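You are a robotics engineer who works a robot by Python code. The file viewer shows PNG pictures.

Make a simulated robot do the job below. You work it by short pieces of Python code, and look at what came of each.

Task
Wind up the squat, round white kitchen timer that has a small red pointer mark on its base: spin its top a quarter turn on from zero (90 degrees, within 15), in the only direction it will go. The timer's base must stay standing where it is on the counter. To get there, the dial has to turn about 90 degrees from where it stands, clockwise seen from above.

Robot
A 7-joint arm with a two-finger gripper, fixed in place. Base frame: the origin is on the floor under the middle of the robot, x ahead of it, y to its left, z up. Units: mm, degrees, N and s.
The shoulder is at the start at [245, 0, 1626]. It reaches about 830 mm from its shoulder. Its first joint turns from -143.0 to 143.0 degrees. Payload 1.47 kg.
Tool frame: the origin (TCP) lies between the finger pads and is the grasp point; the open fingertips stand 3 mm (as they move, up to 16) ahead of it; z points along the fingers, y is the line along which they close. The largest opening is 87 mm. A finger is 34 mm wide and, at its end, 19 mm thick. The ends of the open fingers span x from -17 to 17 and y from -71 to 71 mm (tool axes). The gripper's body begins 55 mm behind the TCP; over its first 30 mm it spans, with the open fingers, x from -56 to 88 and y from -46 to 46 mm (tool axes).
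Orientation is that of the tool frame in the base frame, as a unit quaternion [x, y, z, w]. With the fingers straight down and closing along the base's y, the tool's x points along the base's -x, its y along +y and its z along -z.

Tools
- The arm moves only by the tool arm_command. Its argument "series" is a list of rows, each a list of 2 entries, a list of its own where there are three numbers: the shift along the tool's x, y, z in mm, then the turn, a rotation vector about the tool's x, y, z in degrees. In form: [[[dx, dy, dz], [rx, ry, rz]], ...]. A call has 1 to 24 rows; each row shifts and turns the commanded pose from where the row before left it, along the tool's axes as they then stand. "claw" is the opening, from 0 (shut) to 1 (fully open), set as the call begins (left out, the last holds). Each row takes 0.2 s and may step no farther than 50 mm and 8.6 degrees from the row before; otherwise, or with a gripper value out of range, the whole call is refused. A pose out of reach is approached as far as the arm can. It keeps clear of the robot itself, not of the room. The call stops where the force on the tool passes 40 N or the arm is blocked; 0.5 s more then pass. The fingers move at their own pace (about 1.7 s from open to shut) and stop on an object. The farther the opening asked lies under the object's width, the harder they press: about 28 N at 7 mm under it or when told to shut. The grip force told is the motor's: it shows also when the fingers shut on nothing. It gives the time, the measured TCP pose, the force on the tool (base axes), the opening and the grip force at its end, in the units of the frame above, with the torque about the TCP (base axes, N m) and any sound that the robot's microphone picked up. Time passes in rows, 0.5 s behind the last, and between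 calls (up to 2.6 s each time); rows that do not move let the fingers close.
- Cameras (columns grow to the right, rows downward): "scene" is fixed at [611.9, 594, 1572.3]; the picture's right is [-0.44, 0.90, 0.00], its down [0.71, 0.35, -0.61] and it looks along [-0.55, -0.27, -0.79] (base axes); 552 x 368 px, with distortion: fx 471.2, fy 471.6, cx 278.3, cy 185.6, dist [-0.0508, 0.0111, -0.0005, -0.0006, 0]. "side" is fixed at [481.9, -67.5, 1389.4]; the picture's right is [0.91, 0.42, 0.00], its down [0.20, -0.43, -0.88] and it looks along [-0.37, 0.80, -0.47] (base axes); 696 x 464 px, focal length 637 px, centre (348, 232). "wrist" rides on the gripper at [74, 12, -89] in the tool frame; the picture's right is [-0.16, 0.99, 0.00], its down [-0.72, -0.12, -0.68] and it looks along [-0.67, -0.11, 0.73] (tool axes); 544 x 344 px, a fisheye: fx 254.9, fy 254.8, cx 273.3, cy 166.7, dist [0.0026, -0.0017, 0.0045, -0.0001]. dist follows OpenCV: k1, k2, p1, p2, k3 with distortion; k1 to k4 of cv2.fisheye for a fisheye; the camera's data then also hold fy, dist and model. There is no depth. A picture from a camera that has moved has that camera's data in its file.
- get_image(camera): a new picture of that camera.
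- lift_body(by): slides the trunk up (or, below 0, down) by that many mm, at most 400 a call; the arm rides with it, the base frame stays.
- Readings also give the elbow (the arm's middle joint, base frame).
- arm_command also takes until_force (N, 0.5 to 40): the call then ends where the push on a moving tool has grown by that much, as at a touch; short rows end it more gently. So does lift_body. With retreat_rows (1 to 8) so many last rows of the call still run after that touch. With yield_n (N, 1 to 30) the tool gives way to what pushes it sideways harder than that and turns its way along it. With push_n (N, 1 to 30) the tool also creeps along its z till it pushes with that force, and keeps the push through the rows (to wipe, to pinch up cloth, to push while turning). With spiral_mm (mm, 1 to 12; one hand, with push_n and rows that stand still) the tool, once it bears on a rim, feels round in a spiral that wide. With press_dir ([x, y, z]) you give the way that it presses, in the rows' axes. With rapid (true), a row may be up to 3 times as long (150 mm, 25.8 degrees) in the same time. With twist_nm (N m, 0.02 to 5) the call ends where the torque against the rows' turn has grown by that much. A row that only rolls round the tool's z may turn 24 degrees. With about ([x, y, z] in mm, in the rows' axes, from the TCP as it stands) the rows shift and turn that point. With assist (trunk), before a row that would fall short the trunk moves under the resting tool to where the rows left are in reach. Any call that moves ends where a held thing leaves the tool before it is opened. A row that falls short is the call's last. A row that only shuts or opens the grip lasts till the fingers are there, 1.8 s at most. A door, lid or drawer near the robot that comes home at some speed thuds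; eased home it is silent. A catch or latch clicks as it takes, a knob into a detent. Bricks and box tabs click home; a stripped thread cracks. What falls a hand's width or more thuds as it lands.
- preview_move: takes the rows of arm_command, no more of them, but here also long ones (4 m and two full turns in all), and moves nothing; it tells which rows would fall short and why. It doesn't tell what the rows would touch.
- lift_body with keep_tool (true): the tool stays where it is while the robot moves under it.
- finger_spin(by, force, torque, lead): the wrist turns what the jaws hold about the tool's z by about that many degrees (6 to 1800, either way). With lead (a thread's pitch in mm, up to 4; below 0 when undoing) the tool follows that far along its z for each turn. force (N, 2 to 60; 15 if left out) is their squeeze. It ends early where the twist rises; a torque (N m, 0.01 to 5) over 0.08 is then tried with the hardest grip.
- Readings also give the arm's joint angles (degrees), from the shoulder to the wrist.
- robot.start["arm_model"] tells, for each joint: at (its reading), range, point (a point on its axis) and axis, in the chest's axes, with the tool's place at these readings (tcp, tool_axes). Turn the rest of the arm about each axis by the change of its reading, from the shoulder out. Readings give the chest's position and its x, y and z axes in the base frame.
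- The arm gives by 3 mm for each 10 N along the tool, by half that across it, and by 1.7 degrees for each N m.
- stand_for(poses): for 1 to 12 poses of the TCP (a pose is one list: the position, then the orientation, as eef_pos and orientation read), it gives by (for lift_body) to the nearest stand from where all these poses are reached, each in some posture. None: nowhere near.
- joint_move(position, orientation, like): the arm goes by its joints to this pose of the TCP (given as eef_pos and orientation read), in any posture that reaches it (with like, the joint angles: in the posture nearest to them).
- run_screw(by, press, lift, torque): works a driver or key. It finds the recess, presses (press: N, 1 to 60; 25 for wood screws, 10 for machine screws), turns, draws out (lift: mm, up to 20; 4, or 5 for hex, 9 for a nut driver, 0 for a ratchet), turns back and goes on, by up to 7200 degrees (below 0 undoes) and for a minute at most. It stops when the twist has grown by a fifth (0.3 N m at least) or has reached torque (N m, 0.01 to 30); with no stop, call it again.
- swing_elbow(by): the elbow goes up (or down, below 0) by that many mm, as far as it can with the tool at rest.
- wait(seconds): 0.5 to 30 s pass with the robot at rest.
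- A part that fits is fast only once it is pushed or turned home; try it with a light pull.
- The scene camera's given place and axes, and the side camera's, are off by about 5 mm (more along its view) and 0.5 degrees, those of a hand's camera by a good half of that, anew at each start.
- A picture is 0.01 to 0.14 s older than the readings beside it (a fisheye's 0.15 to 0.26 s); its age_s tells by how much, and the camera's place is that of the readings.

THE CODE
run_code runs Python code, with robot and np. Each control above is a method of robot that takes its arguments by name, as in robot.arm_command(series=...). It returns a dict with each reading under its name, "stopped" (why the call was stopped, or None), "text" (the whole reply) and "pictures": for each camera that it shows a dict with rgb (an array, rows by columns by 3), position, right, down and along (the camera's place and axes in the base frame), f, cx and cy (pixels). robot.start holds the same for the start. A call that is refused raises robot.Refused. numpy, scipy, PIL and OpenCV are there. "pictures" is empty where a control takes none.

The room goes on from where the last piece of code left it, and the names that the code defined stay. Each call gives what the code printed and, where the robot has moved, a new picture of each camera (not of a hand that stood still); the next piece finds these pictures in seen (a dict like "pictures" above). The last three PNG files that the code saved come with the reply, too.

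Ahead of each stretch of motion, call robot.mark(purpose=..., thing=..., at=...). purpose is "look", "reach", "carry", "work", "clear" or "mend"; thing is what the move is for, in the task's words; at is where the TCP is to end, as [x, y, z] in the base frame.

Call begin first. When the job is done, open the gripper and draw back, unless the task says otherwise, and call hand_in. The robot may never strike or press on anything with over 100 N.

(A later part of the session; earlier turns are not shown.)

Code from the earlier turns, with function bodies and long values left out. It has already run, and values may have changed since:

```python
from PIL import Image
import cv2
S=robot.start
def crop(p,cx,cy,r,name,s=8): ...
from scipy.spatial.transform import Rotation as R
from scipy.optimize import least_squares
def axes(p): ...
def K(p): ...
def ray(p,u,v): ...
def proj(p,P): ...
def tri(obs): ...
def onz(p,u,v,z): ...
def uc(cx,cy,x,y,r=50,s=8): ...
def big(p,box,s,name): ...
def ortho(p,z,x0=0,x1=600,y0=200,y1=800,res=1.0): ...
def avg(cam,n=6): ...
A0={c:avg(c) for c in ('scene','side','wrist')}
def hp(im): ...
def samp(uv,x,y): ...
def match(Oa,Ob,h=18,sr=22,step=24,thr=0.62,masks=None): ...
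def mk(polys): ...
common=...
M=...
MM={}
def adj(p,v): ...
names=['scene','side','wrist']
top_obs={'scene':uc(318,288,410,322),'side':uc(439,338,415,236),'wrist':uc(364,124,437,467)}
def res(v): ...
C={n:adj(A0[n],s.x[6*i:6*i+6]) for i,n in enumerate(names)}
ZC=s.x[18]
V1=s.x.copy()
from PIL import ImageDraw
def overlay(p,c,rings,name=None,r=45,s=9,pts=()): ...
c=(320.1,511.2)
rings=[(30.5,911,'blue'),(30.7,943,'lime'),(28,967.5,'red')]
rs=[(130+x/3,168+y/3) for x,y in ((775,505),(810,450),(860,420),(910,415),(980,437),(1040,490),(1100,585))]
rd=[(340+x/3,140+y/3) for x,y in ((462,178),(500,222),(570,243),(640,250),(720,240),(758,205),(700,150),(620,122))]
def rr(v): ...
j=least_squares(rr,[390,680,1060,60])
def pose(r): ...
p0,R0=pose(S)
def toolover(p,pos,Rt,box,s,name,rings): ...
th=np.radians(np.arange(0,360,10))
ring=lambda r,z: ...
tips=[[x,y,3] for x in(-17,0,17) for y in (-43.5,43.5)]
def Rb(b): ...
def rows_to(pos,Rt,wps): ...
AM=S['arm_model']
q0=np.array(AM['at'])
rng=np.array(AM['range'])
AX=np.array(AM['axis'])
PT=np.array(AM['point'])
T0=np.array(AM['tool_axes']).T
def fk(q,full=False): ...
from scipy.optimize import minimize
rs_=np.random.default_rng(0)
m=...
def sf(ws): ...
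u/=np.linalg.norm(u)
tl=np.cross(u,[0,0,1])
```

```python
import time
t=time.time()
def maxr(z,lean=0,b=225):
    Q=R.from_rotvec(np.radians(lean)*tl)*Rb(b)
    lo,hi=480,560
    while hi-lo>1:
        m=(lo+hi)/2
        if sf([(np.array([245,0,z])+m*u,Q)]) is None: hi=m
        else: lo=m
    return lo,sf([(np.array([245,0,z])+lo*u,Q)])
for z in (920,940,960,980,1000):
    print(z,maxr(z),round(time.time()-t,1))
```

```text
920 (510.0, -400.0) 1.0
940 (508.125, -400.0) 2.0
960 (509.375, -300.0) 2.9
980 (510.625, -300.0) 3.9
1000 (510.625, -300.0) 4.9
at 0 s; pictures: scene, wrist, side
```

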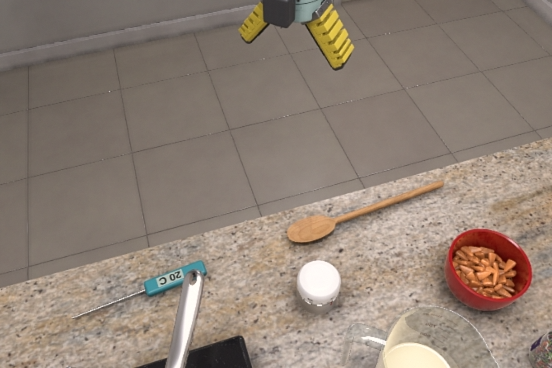

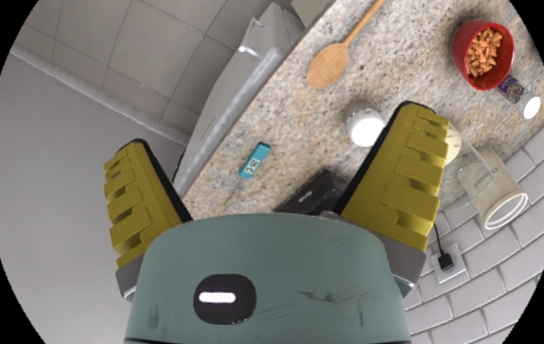

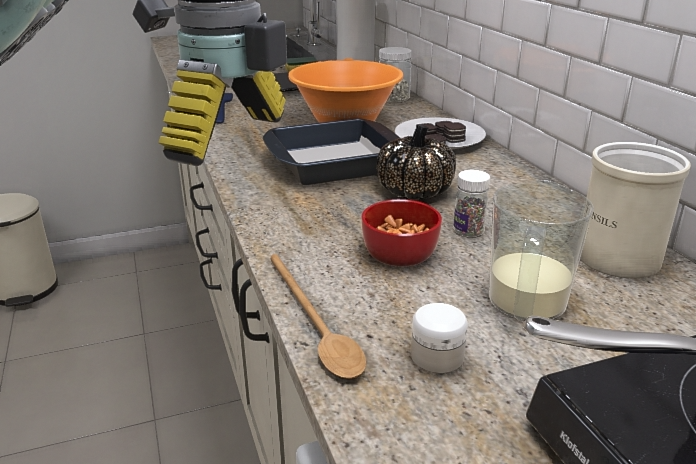

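```python
def Rl(b,L):  # tool x at bearing b, wrist leaning by L toward bearing b
    return Rb(b)*R.from_rotvec([0,-np.radians(L),0])
print(Rl(262,12).as_matrix().round(2))
def interp(pa,Ra,pb,Rb_,n):
    rv=(Ra.inv()*Rb_).as_rotvec()
    return [(np.array(pa)+(np.array(pb)-pa)*k/n,Ra*R.from_rotvec(rv*k/n)) for k in range(1,n+1)]
for by in (260,300,330):
  for L in (8,10,12,15):
    up=p0+[0,0,by]
    w=interp(p0,R0,up,R0,6)+interp(up,R0,[*c,1020+by],Rl(305,L),8)+[([*c,960+by],Rl(305,L))]+[([*c,957+by],Rl(305-a,L)) for a in (15,30,45,60,75,90,100)]
    print(by,L,robot.preview_move(series=rows_to(p0,R0,w))['text'])
for by in (240,280,320):
  for L in (6,8,10,12,15):
    w=interp(p0,R0,[*c,960+by],Rl(305,L),14)+[([*c,957+by],Rl(305-a,L)) for a in (15,30,45,60,75,90,100)]
    print('arm first',by,L,robot.preview_move(series=rows_to(p0,R0,w))['text'])
# finger inner edge on the tool's -x face (scene camera)
def ontool(p,u_,v_,x,pos,Rt):
    o=Rt.inv().apply(p['position']-pos);d=Rt.inv().apply(ray(p,u_,v_));return o+d*(x-o[0])/d[0]
for X,Y in ((572,148),(738,408),(757,422),(795,408),(352,143),(247,252),(233,262)):
    print(ontool(C['scene'],210+(X+.5)/6-.5,(Y+.5)/6-.5,-17,p0,R0).round(1))
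for X,Y in ((115,70),(178,162),(143,0)):
    o=R0.inv().apply(C['side']['position']-p0);d=R0.inv().apply(ray(C['side'],110+X/5,Y/5));print('cam',(o+d*(0-o[1])/d[1]).round(1))
```

```text
[[-0.14 -0.99  0.03]
 [-0.97  0.14  0.21]
 [-0.21  0.   -0.98]]
260 8 would fall short: row 1, 2, 3, 4, 5, 6, 7, 8, 9, 10, 11, 12, 13 (row 1: joint 3, 6 at its end (1 is at the shoulder); short by 34.0 mm and 0.0 degrees; another posture of the arm reaches the last pose; with assist the robot looks for a place from which the rows are in reach)
260 10 would fall short: row 1, 2, 3, 4, 5, 6, 7, 8, 9, 10, 11, 12, 13 (row 1: joint 3, 6 at its end (1 is at the shoulder); short by 34.0 mm and 0.0 degrees; another posture of the arm reaches the last pose; with assist the robot looks for a place from which the rows are in reach)
260 12 would fall short: row 1, 2, 3, 4, 5, 6, 7, 8, 9, 10, 11, 12, 13 (row 1: joint 3, 6 at its end (1 is at the shoulder); short by 34.0 mm and 0.0 degrees; another posture of the arm reaches the last pose; with assist the robot looks for a place from which the rows are in reach)
260 15 would fall short: row 1, 2, 3, 4, 5, 6, 7, 8, 9, 10, 11, 12 (row 1: joint 3, 6 at its end (1 is at the shoulder); short by 34.0 mm and 0.0 degrees; another posture of the arm reaches the last pose; with assist the robot looks for a place from which the rows are in reach)
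300 8 would fall short: row 1, 2, 3, 4, 5, 6, 7, 8, 9, 10, 11, 12, 13, 14 (row 1: joint 3, 6 at its end (1 is at the shoulder); short by 40.0 mm and 0.0 degrees; another posture of the arm reaches the last pose; with assist the robot looks for a place from which the rows are in reach)
300 10 would fall short: row 1, 2, 3, 4, 5, 6, 7, 8, 9, 10, 11, 12, 13, 14 (row 1: joint 3, 6 at its end (1 is at the shoulder); short by 40.0 mm and 0.0 degrees; another posture of the arm reaches the last pose; with assist the robot looks for a place from which the rows are in reach)
300 12 would fall short: row 1, 2, 3, 4, 5, 6, 7, 8, 9, 10, 11, 12, 13, 14 (row 1: joint 3, 6 at its end (1 is at the shoulder); short by 40.0 mm and 0.0 degrees; another posture of the arm reaches the last pose; with assist the robot looks for a place from which the rows are in reach)
300 15 would fall short: row 1, 2, 3, 4, 5, 6, 7, 8, 9, 10, 11, 12, 13, 14 (row 1: joint 3, 6 at its end (1 is at the shoulder); short by 40.0 mm and 0.0 degrees; another posture of the arm reaches the last pose; with assist the robot looks for a place from which the rows are in reach)
330 8 would fall short: row 1, 2, 3, 4, 5, 6, 7, 8, 9, 10, 11, 12, 13, 14 (row 1: joint 3, 6 at its end (1 is at the shoulder); short by 45.0 mm and 0.0 degrees; another posture of the arm reaches the last pose; with assist the robot looks for a place from which the rows are in reach)
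330 10 would fall short: row 1, 2, 3, 4, 5, 6, 7, 8, 9, 10, 11, 12, 13, 14 (row 1: joint 3, 6 at its end (1 is at the shoulder); short by 45.0 mm and 0.0 degrees; another posture of the arm reaches the last pose; with assist the robot looks for a place from which the rows are in reach)
330 12 would fall short: row 1, 2, 3, 4, 5, 6, 7, 8, 9, 10, 11, 12, 13, 14 (row 1: joint 3, 6 at its end (1 is at the shoulder); short by 45.0 mm and 0.0 degrees; another posture of the arm reaches the last pose; with assist the robot looks for a place from which the rows are in reach)
330 15 would fall short: row 1, 2, 3, 4, 5, 6, 7, 8, 9, 10, 11, 12, 13, 14 (row 1: joint 3, 6 at its end (1 is at the shoulder); short by 45.0 mm and 0.0 degrees; another posture of the arm reaches the last pose; with assist the robot looks for a place from which the rows are in reach)
arm first 240 6 would fall short: row 21 (row 21: the arm can't take that pose from this posture; short by 4.0 mm and 6.0 degrees; the last pose is in reach with the trunk moved by -50.0 mm; with assist the robot looks for a place from which the rows are in reach)
arm first 240 8 every row is in reach
arm first 240 10 every row is in reach
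arm first 240 12 every row is in reach
arm first 240 15 every row is in reach
arm first 280 6 every row is in reach
arm first 280 8 every row is in reach
arm first 280 10 every row is in reach
arm first 280 12 every row is in reach
arm first 280 15 every row is in reach
arm first 320 6 every row is in reach
arm first 320 8 every row is in reach
arm first 320 10 every row is in reach
arm first 320 12 every row is in reach
arm first 320 15 every row is in reach
[-17.   20.4 -55.1]
[-17.   60.1  -5.8]
[-17.   64.5  -3.8]
[-17.   72.2 -10.2]
[-17.  -28.4 -41.7]
[-17.  -54.7  -6.9]
[-17.  -58.4  -3.2]
cam [ 95.3   0.  -99.8]
cam [ 83.9   0.  -84.8]
cam [  86.5    0.  -112.1]
at 0 s; pictures: scene, wrist, side
```

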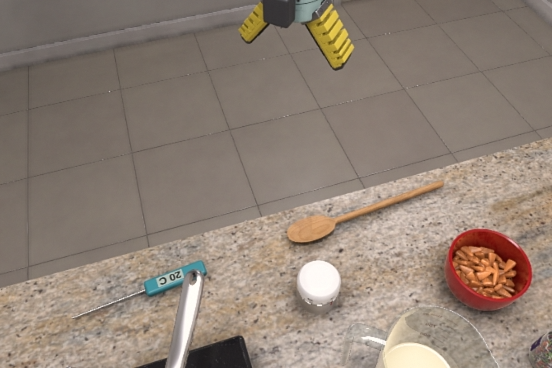

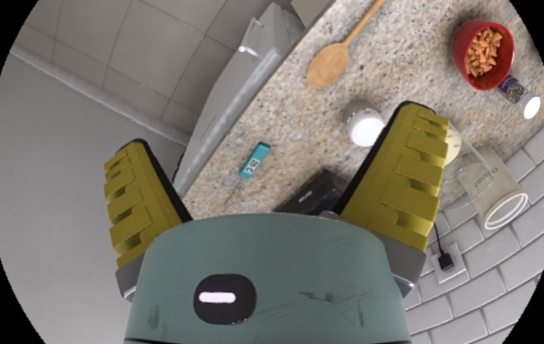

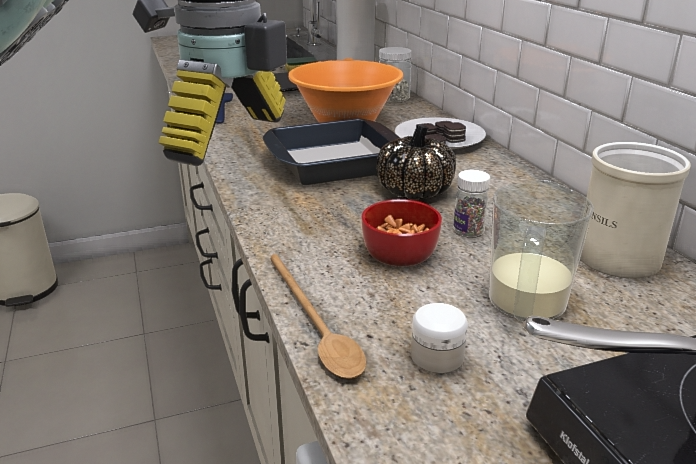

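```python
for X,Y in ((660,478),(675,465),(700,467),(770,492)):
    for z in (1030,1045):
        q=onz(C['scene'],130+X/3,168+Y/3,z);print(q.round(),round(np.hypot(*(q[:2]-c))),round(np.degrees(np.arctan2(q[1]-c[1],q[0]-c[0]))))
RG=Rl(305,12)
for W1 in ([305,485,1110],[308,492,1120],[305,485,1090],[300,478,1080]):
  for by in (260,290):
    W1=np.array(W1,float)
    w=interp(p0,R0,W1,RG,9)+interp(W1,RG,W1+[0,0,by],RG,6)+interp(W1+[0,0,by],RG,[*c,962+by],RG,3)+[([*c,958+by],Rl(305-a,12)) for a in (20,40,60,80,100)]
    print(W1,by,robot.preview_move(series=rows_to(p0,R0,w))['text'])
```

```text
[ 393.  579. 1030.] 99 43
[ 399.  579. 1045.] 104 41
[ 385.  582. 1030.] 96 48
[ 391.  583. 1045.] 101 45
[ 381.  591. 1030.] 101 53
[ 388.  592. 1045.] 105 50
[ 379.  620. 1030.] 123 62
[ 385.  619. 1045.] 126 59
[ 305.  485. 1110.] 260 every row is in reach
[ 305.  485. 1110.] 290 every row is in reach
[ 308.  492. 1120.] 260 every row is in reach
[ 308.  492. 1120.] 290 every row is in reach
[ 305.  485. 1090.] 260 every row is in reach
[ 305.  485. 1090.] 290 every row is in reach
[ 300.  478. 1080.] 260 every row is in reach
[ 300.  478. 1080.] 290 every row is in reach
at 0 s; pictures: scene, wrist, side
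```

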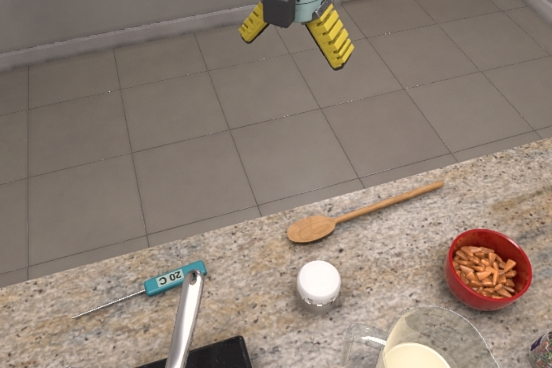

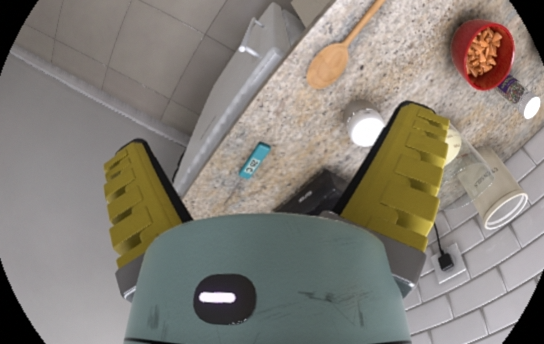

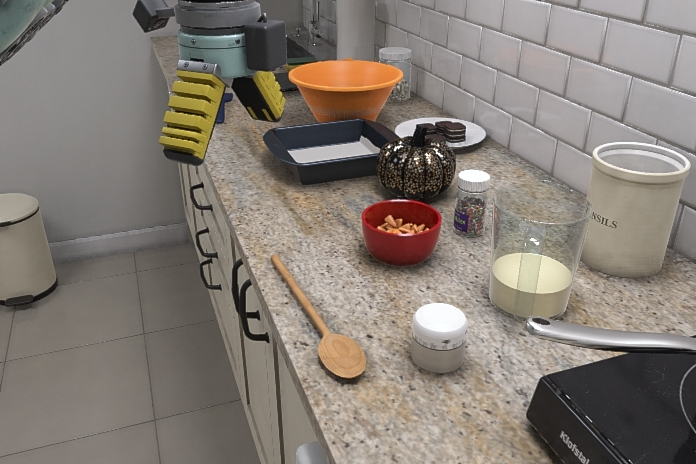

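```python
def ease(n,a=3):
    v=np.ones(n)
    for i in range(a): v[i]=v[-1-i]=(i+1)/(a+1)
    return np.cumsum(v)/v.sum()
def path(pa,Ra,pb,Rb_,n,a=3):
    rv=(Ra.inv()*Rb_).as_rotvec();pa=np.array(pa,float)
    return [(pa+(np.array(pb)-pa)*k,Ra*R.from_rotvec(rv*k)) for k in ease(n,a)]
W1=np.array([305,485,1090.])
rows=rows_to(p0,R0,path(p0,R0,W1,RG,18,2))
print(max(np.linalg.norm(r[1]) for r in rows),robot.preview_move(series=rows)['text'])
robot.mark(purpose="reach",thing="the top of the white kitchen timer",at=[320,511,962])
r1=robot.arm_command(series=rows)
print(r1['text'])
```

```text
7.833299817730521 every row is in reach
t: 4.1
eef_pos: [304.4, 484.2, 1088.9]
orientation: [0.883, -0.458, -0.092, -0.048]
wrist_force: [0.7, 0.3, -0.4]
moment: [0.04, 0.03, 0.01]
grip_width: 86.9
grasp_force: 0.0
joint angles: [-65.8, 22.7, -8.3, 0.5, 2.4, -20.8, -45.3]
elbow: [315.7, 303.8, 1369.0]
joints allow a turn about the tool's z of: [230.0, -120.0]
trunk travel left (down, up): [-916.0, 324.0]
chest position: [-1.1, -0.5, 1545.4]
chest axes: [[1.0, 0.0, 0.0], [0.0, 1.0, 0.0], [0.0, 0.0, 1.0]]
at 4 s; pictures: scene, wrist, side
```

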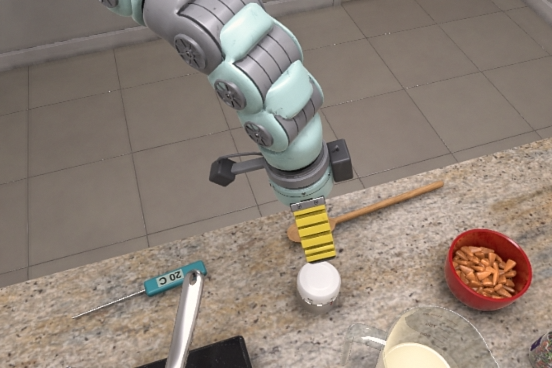

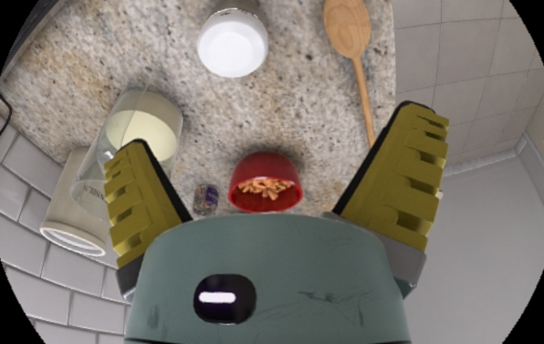

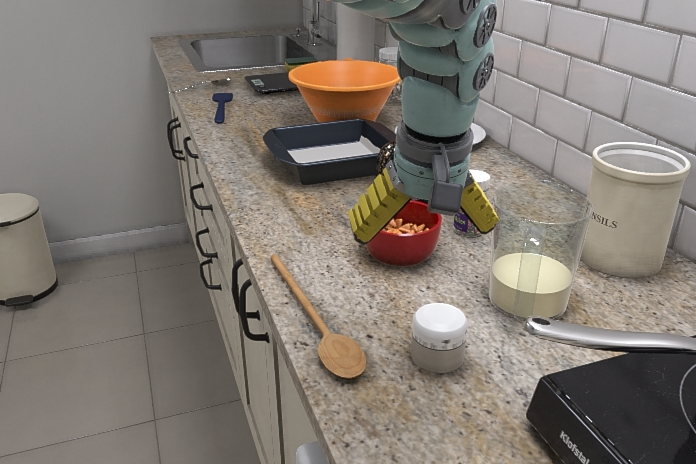

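```python
A1={k:avg(k,4) for k in names}
robot.mark(purpose="reach",thing="the top of the white kitchen timer",at=[320,511,962])
r2=robot.lift_body(by=-290,keep_tool=True)
print(r2['text'])
```

```text
t: 9.6
eef_pos: [304.6, 484.1, 1089.4]
orientation: [0.882, -0.459, -0.091, -0.049]
wrist_force: [-0.7, -0.4, -0.4]
moment: [-0.03, -0.01, 0.0]
grip_width: 86.9
grasp_force: 0.1
joint angles: [-41.9, 30.9, -24.6, 9.0, 9.5, -39.1, -28.6]
elbow: [344.5, 299.1, 1239.6]
trunk travel left (down, up): [-626.0, 614.0]
chest position: [0.8, 0.2, 1252.4]
chest axes: [[1.0, 0.0, 0.0], [0.0, 1.0, 0.0], [0.0, 0.0, 1.0]]
at 10 s; pictures: scene, wrist, side
```

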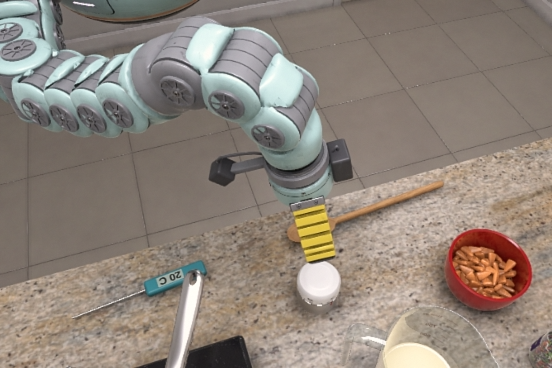

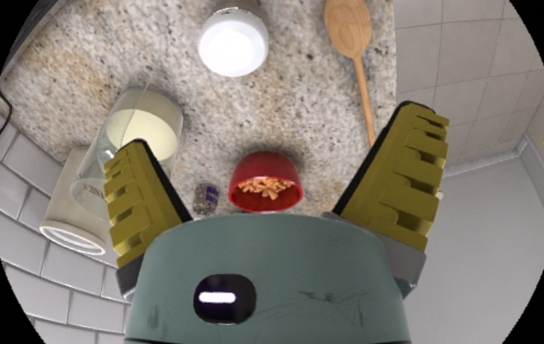

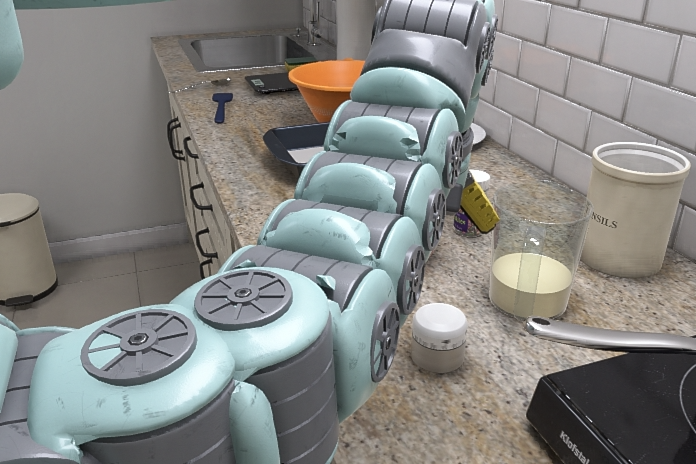

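```python
def wmask(p,z=911):
    _,uv=ortho(p,z)
    m=np.zeros((344,544),np.uint8);cv2.circle(m,(273,167),275,1,-1);m[:2]=0
    cv2.fillPoly(m,[np.array([(95,155),(145,130),(195,208),(335,205),(400,92),(455,112),(445,200),(415,344),(115,344)],np.int32)],0)
    return cv2.remap(m,uv[...,0],uv[...,1],cv2.INTER_NEAREST).astype(bool)
def cylmask(p,cc,rad,zt):
    pts=[]
    for z in (911,zt):
        for t_ in th:
            P=np.array([cc[0]+rad*np.cos(t_),cc[1]+rad*np.sin(t_),z]);d=P-p['position']
            k=(911-p['position'][2])/min(d[2],-5);q=p['position']+d*k;pts.append((q[0],800-q[1]))
    return mk([cv2.convexHull(np.array(pts,np.int32))[:,0]])
def allmask(p): return wmask(p)&cylmask(p,c,36,970)&cylmask(p,(392,670),80,1055)&cylmask(p,(185,735),65,975)&mk(common)
VIEWS={'scene':A0['scene'],'side':A0['side'],'wrist':A0['wrist']}
IDX={'scene':0,'side':1,'wrist':2}
Oc={n:ortho(C[n],ZC) for n in ('scene','side')}
def addview(name,p):
    VIEWS[name]=p;IDX[name]=2
    q=adj(p,V1[12:18]);o=ortho(q,ZC);mk_=allmask(q)
    for n in ('scene','side'):
        m=match(Oc[n],o,masks=M[n]&mk_,step=14,sr=10,h=15);MM[n,name]=m
        d=np.array([k[3] for k in m]);print(n,name,len(m),d.mean(0),d.std(0))
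def solve():
    def res(v):
        Cc={n:adj(VIEWS[n],v[6*IDX[n]:6*IDX[n]+6]) for n in VIEWS};z=v[18];r=[]
        for (a,b),m in MM.items():
            for k in m: r+=list((onz(Cc[a],*k[0],z)-onz(Cc[b],*k[1],z))[:2]/2.0)
        r+=list(v[0:6]/[3,3,5,.3,.3,.3])+list(v[6:12]/[3,3,5,.3,.3,.3])+list(v[12:18]/[1.7,1.7,2.8,.2,.2,.2])
        return np.array(r)
    s=least_squares(res,V1,loss='soft_l1',f_scale=1.5)
    np.set_printoptions(suppress=True)
    print(s.x.round(2),2*np.sqrt(np.mean(s.fun[:-18]**2)));print(np.sqrt(np.diag(np.linalg.inv(s.jac.T@s.jac))).round(2))
    return s.x,{n:adj(VIEWS[n],s.x[6*IDX[n]:6*IDX[n]+6]) for n in VIEWS}
addview('w1',A1['wrist'])
V2,C2=solve()
T=tri([(C2[n],*top_obs[n]) for n in names]);print(T)
c2=T[0][:2];dz=T[0][2]-968
rings=[(30.5,911+dz,'blue'),(30.7,945+dz,'lime'),(28,967.5+dz,'red')]
overlay(C2['w1'],c2,rings,'a.png',r=55,s=8)
```

```text
scene w1 83 [7.26943206 2.44013773] [0.43739601 1.06193364]
side w1 137 [7.10360136 2.29727181] [0.61468943 1.11421108]
[  0.78   1.96  -4.84   0.22   0.36   0.2   -1.48   1.84  -2.51  -0.27
   0.08   0.09   2.3    1.3    2.56   0.3    0.08  -0.22 909.03] 0.2420662707634629
[2.18 2.5  2.84 0.19 0.16 0.13 1.78 1.98 3.14 0.09 0.13 0.11 0.82 1.52
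 1.41 0.09 0.13 0.12 2.58]
(array([323.88839883, 512.46415947, 966.37818462]), [np.float64(0.508340424616501), np.float64(0.4513120888497547), np.float64(0.4772156465559754)])
at 10 s; pictures: a.png
```

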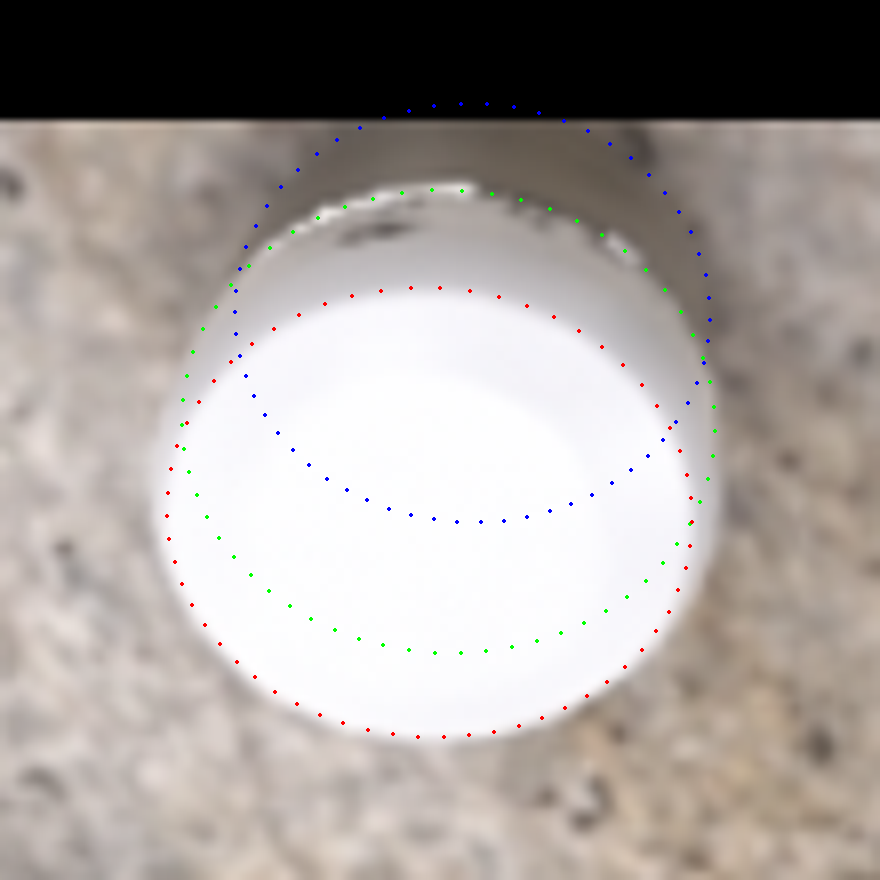

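```python
p,Rt=pose(r2)
H=np.array([c2[0]-1,c2[1]-2,990])
rows=rows_to(p,Rt,path(p,Rt,H,RG,7,2))
print(robot.preview_move(series=rows)['text'])
robot.mark(purpose="reach",thing="the top of the white kitchen timer",at=[324,512,960])
r3=robot.arm_command(series=rows)
print(r3['text'])
```

```text
every row is in reach
t: 11.4
eef_pos: [322.5, 510.7, 990.7]
orientation: [0.882, -0.458, -0.093, -0.049]
wrist_force: [-0.2, 0.2, 1.1]
moment: [0.01, 0.01, 0.02]
grip_width: 86.9
grasp_force: 0.0
joint angles: [-46.3, 31.4, -20.9, 1.1, 10.1, -29.3, -36.5]
elbow: [348.2, 312.7, 1210.6]
joints allow a turn about the tool's z of: [210.0, -130.0]
trunk travel left (down, up): [-626.0, 614.0]
chest position: [-0.9, -0.1, 1247.7]
chest axes: [[1.0, 0.0, -0.0001], [0.0, 1.0, 0.0], [0.0001, 0.0, 1.0]]
at 11 s; pictures: scene, wrist, side
```

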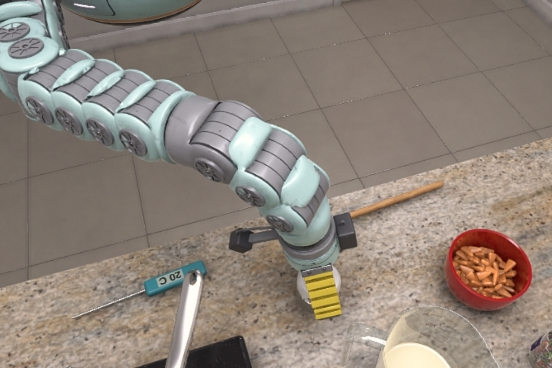

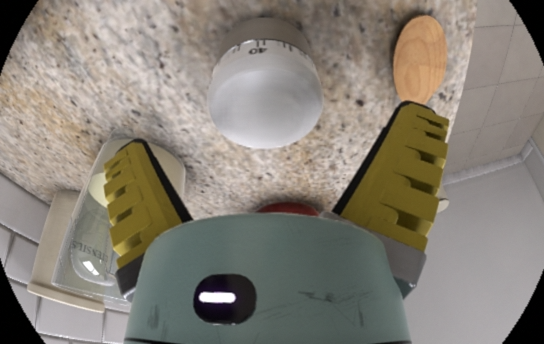

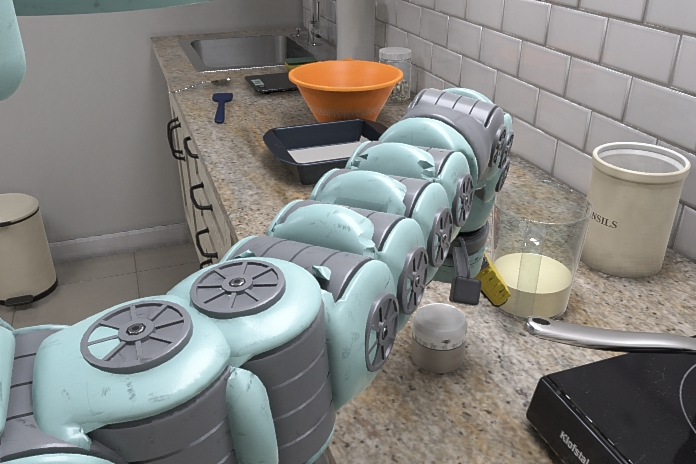

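```python
A3={k:avg(k,6) for k in names}
addview('w3',A3['wrist'])
V3,C3=solve()
T=tri([(C3[n],*top_obs[n]) for n in names]);print(T)
c3=T[0][:2];dz=T[0][2]-968
p,Rt=pose(r3)
rings=[(30.5,911+dz,'blue'),(30.7,945+dz,'lime'),(28,967.5+dz,'red')]
overlay(C3['w3'],c3,rings,'a.png',r=80,s=6,pts=[p])
toolover(C3['w3'],p,Rt,(80,0,480,260),3,'b.png',[([[x,y,0] for x in(-17,0,17) for y in (-57,57)],'lime'),([[0,0,z] for z in (-10,0,10,20,30)],'magenta')])
def unwrap(pic,cc,z0,z1,rad=30.7,b0=0,b1=360,s=4,k=7):
    B=np.radians(np.arange(b0,b1,1/s));Z=np.arange(z1,z0,-1/k);BB,ZZ=np.meshgrid(B,Z)
    Pw=np.c_[cc[0]+rad*np.cos(BB.ravel()),cc[1]+rad*np.sin(BB.ravel()),ZZ.ravel()]
    uv=proj(pic,Pw).astype(np.float32).reshape(*BB.shape,2)
    im=cv2.remap(pic['rgb'],uv[...,0],uv[...,1],cv2.INTER_CUBIC)
    d=pic['position'][:2]-Pw[:,:2];vis=(d[:,0]*np.cos(BB.ravel())+d[:,1]*np.sin(BB.ravel())>0).reshape(BB.shape)
    im[~vis]=0
    for b in range(b0,b1,30):
        cv2.line(im,((b-b0)*s,0),((b-b0)*s,14),(0,160,255),1);cv2.putText(im,str(b),((b-b0)*s+3,14),0,.45,(0,160,255),1)
    return im
Image.fromarray(np.vstack([unwrap(C3[n],c3,932,962) for n in ('scene','side','wrist','w3')])).save('c.png')
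```

```text
scene w3 14 [8.2656925  4.87486585] [1.66567102 1.16838499]
side w3 39 [7.12899501 4.73218777] [1.87128491 1.42462812]
[ -0.65   3.61 -10.66   0.21   0.26   0.14  -2.24   3.38 -10.29  -0.24
   0.03   0.01   0.69   0.96   1.5    0.12   0.04  -0.29 904.25] 0.3437478630448848
[2.1  2.71 2.43 0.2  0.15 0.13 1.78 2.01 2.19 0.09 0.13 0.1  0.69 1.5
 1.4  0.07 0.12 0.12 2.02]
(array([324.85739919, 513.10560641, 962.45310972]), [np.float64(0.4623137132826782), np.float64(0.47979323902188314), np.float64(0.38085957352770056)])
at 11 s; pictures: a.png, b.png, c.png
```

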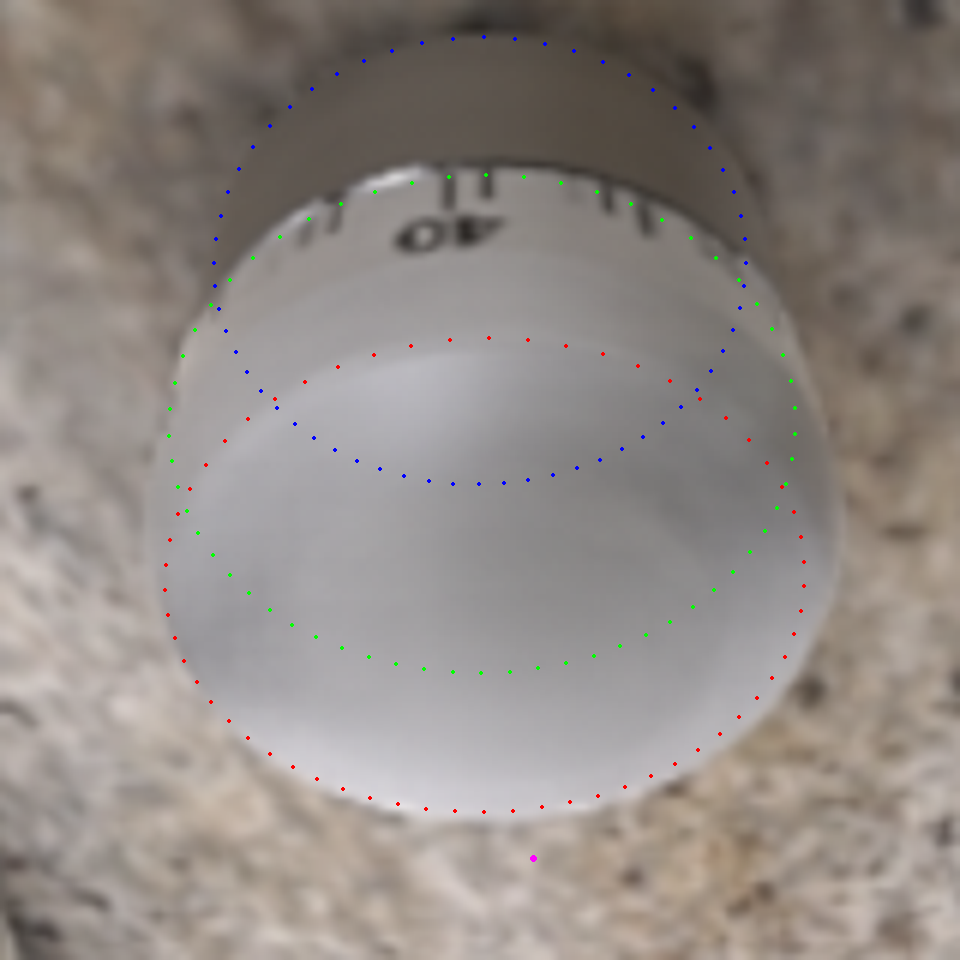

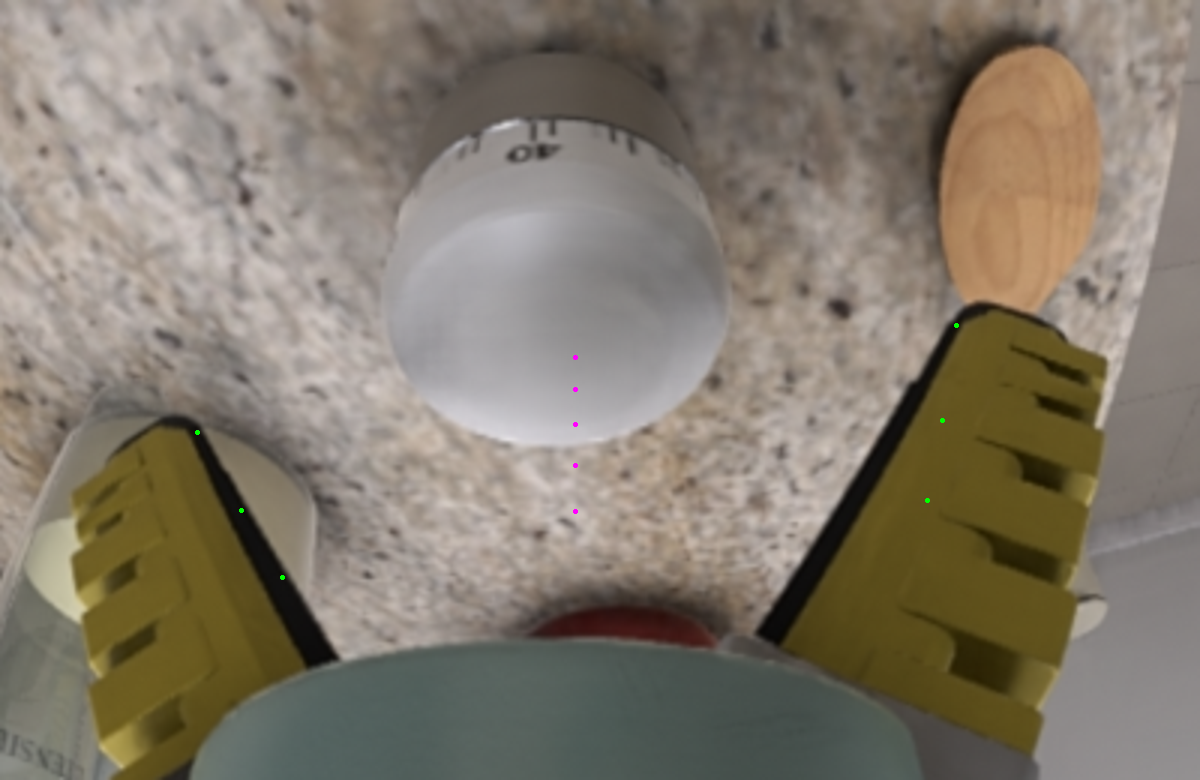

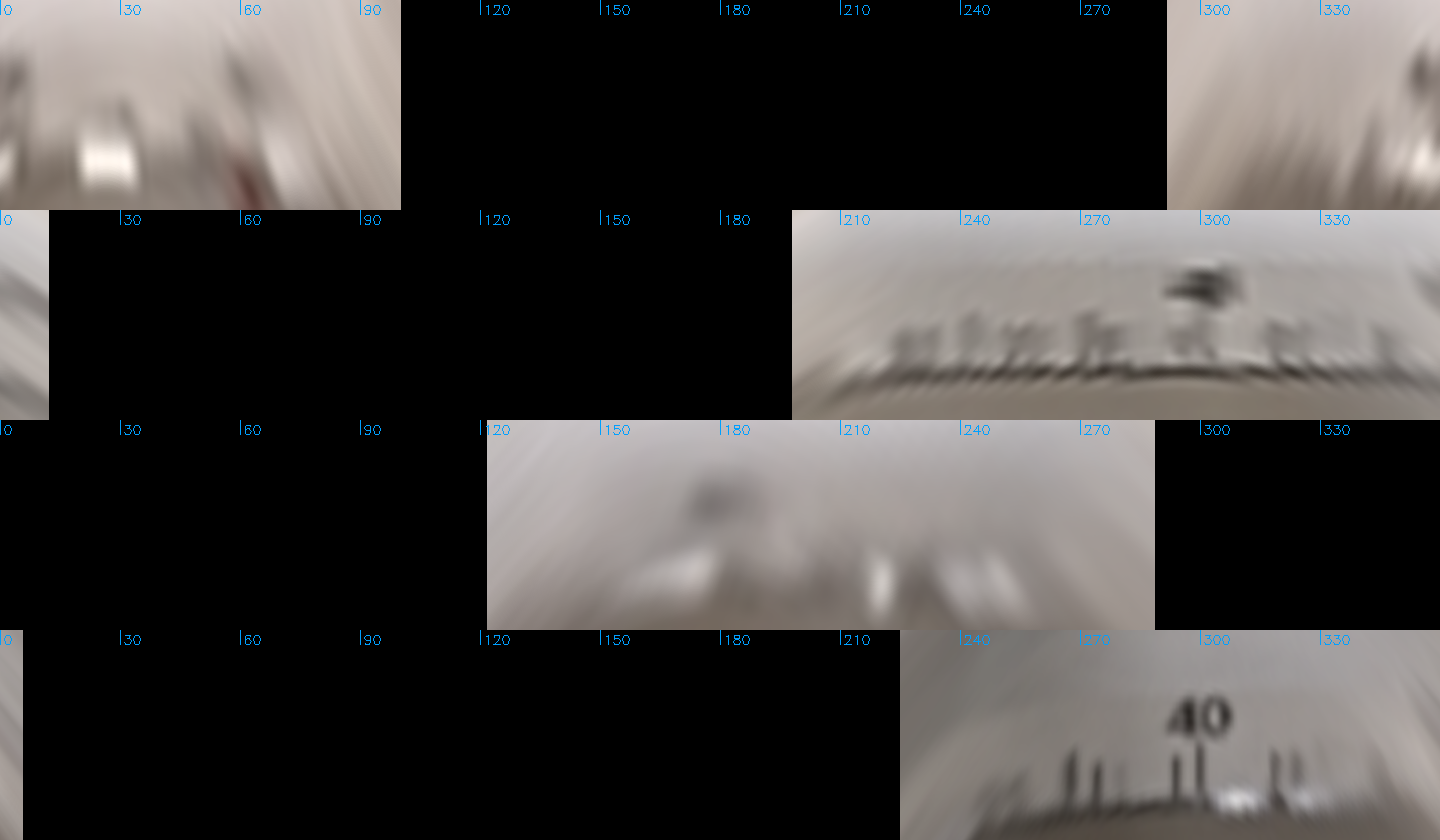

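```python
fing=[[x,y,z] for x in(-17,0,17) for y,z in ((-62,1),(-73,-8),(-45,-55))]
p1,R1=pose(r1)
for Cx,nm in ((C3,'a.png'),(C2,'b.png')):
    q=dict(Cx['scene']);q['rgb']=A3['scene']['rgb']
    toolover(q,p,Rt,(270,230,370,330),9,nm,[(fing,'magenta')])
# silhouette fit in the close wrist view
ed=[(145,540),(152,470),(170,400),(210,315),(160,620),(205,710),(270,770),(360,808),(480,824),(600,810),(700,770),(780,700),(828,615),(842,520),(828,440),(800,350)]
cu=proj(C3['w3'],[c3[0],c3[1],945])[0];x0,y0=int(cu[0]-80),int(cu[1]-80)
cv=lambda L:[(x0+x/6-.5,y0+y/6-.5) for x,y in L]
seam=cv([(250,245),(330,195),(470,164),(540,166),(620,183),(690,216),(745,262)])
ed=cv(ed)
def sil(pic,uv,cx,cy,rad,zt,rf,zb):
    d=ray(pic,*uv);t=np.linspace(60,260,800)[:,None];P=pic['position']+t*d
    a=np.hypot(P[:,0]-cx,P[:,1]-cy)-(rad-rf);b=P[:,2]-(zt-rf)
    sd=np.hypot(np.maximum(a,0),np.maximum(b,0))+np.minimum(np.maximum(a,b),0)-rf
    return np.maximum(sd,zb-P[:,2]).min()
for nm,Vx in (('V2',V2),('V3',V3)):
  pic=adj(A3['wrist'],Vx[12:18])
  for rad in (30.5,31,31.5):
    f=lambda v:[sil(pic,e,v[0],v[1],rad,v[2],v[3],905) for e in ed]+[np.hypot(*(onz(pic,*e,v[4])[:2]-v[:2]))-rad for e in seam]+[(v[2]-v[4]-23.5)/2,(v[3]-6)/5]
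    s_=least_squares(f,[324,512,965,6,942]);print(nm,rad,s_.x.round(1),np.abs(s_.fun).max().round(2))
```

```text
V2 30.5 [323.2 511.2 966.1   5.2 941.4] 1.51
V2 31 [322.6 512.5 964.3   4.8 939.4] 1.53
V2 31.5 [321.9 513.8 962.6   4.8 937.7] 1.58
V3 30.5 [325.1 510.6 966.    5.1 941.4] 1.51
V3 31 [324.5 511.8 964.3   5.  939.5] 1.55
V3 31.5 [323.9 513.1 962.6   4.8 937.7] 1.59
at 11 s; pictures: a.png, b.png
```

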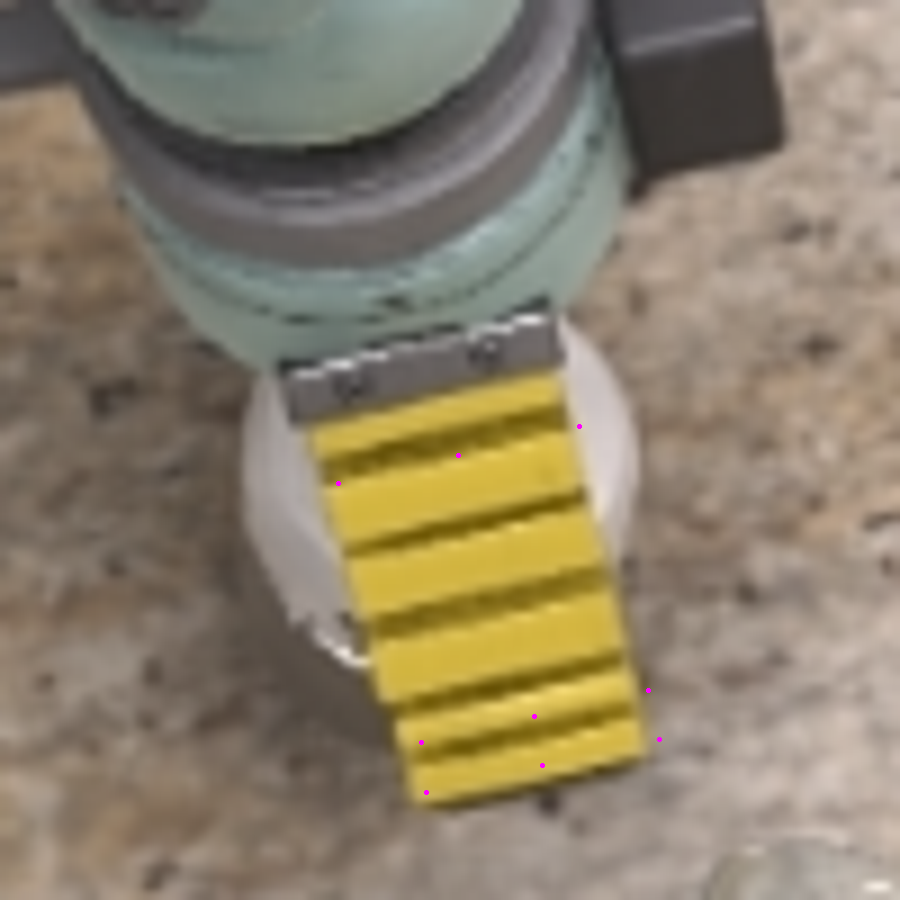

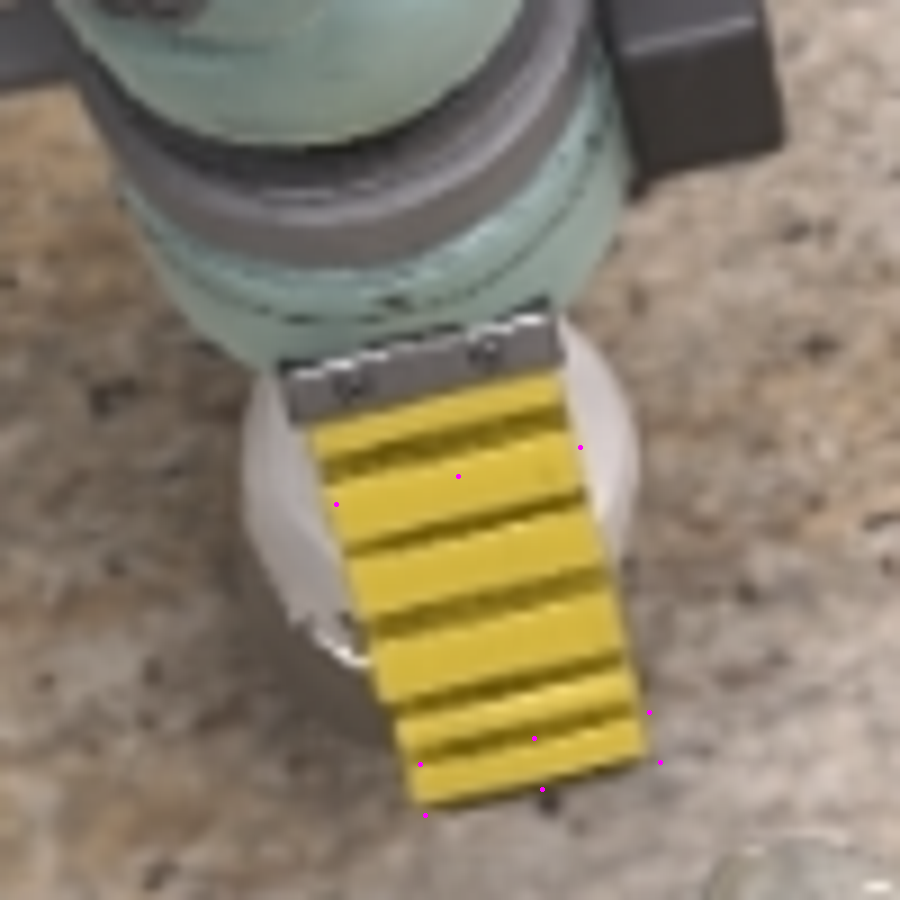

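```python
G=np.array([323.7,513.9,956.5])
rows=rows_to(p,Rt,path(p,Rt,G,RG,4,1))
w=path(p,Rt,G,RG,4,1)+[(G-[0,0,4],Rl(305-a,12)) for a in range(8,105,8)]
print(robot.preview_move(series=rows_to(p,Rt,w))['text'])
robot.mark(purpose="reach",thing="the top of the white kitchen timer",at=G.tolist())
r4=robot.arm_command(series=rows)
print(r4['text'])
A4={k:avg(k,3) for k in names}
if not r4['stopped']:
    r5=robot.arm_command(series=[[[0,0,0],[0,0,0]]],claw=0.55)
    print(r5['text'])
```

```text
every row is in reach
t: 12.8
eef_pos: [323.6, 513.7, 955.7]
orientation: [0.882, -0.459, -0.093, -0.049]
wrist_force: [-1.2, -0.3, 0.3]
moment: [-0.01, 0.0, -0.02]
grip_width: 86.9
grasp_force: 0.0
joint angles: [-50.6, 30.4, -18.1, 0.1, 8.2, -27.3, -38.8]
elbow: [342.9, 320.5, 1187.2]
joints allow a turn about the tool's z of: [230.0, -130.0]
trunk travel left (down, up): [-626.0, 614.0]
chest position: [-0.8, -0.1, 1247.7]
chest axes: [[1.0, 0.0, 0.0001], [0.0, 1.0, 0.0], [-0.0001, 0.0, 1.0]]
t: 13.9
eef_pos: [323.2, 513.6, 955.2]
orientation: [0.882, -0.458, -0.093, -0.049]
wrist_force: [-0.9, -1.4, -0.5]
mean force: [0.04, -0.15, -0.08]
moment: [0.01, 0.04, 0.0]
grip_width: 59.1
grasp_force: 26.4
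joint angles: [-50.6, 30.3, -18.1, 0.1, 8.2, -27.2, -38.8]
elbow: [342.9, 320.5, 1187.2]
joints allow a turn about the tool's z of: [230.0, -130.0]
trunk travel left (down, up): [-626.0, 614.0]
chest position: [-0.9, -0.2, 1247.7]
chest axes: [[1.0, 0.0, -0.0001], [0.0, 1.0, -0.0001], [0.0001, 0.0001, 1.0]]
at 14 s; pictures: scene, wrist, side
```

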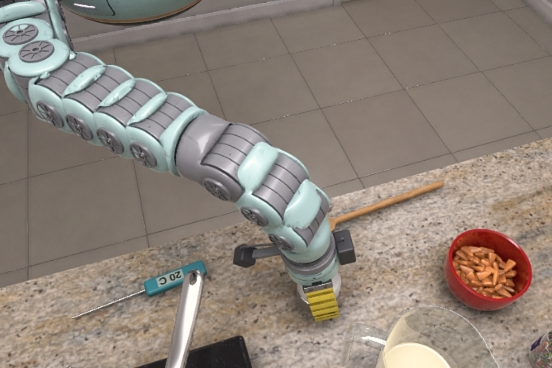

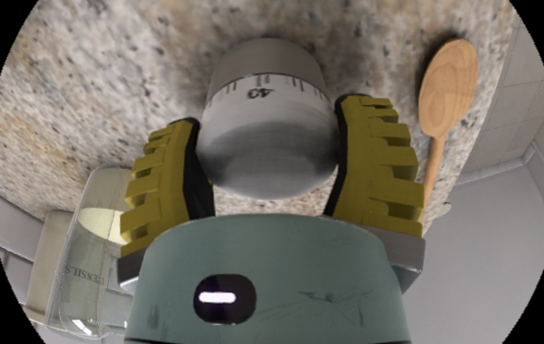

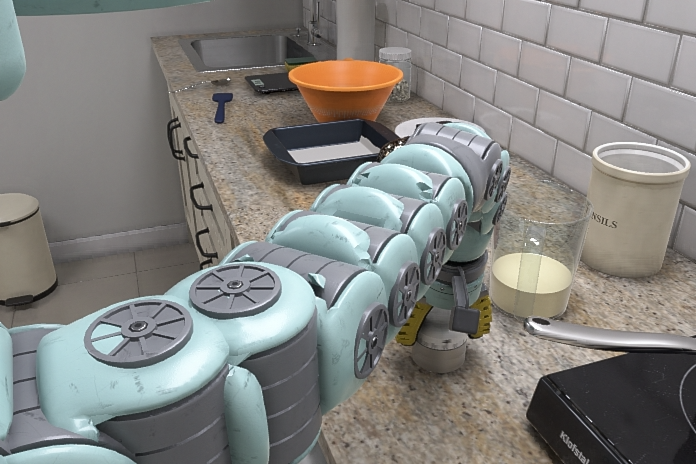

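```python
A5={k:avg(k,6) for k in names}
big(A5['wrist'],(130,10,430,230),4,'a.png')
big(A5['side'],(385,285,505,385),8,'b.png')
Image.fromarray(np.hstack([cv2.resize(a['wrist']['rgb'][20:220,170:370],None,fx=4,fy=4,interpolation=cv2.INTER_CUBIC) for a in (A4,A5)])).save('c.png')
```

```text
at 14 s; pictures: a.png, b.png, c.png
```

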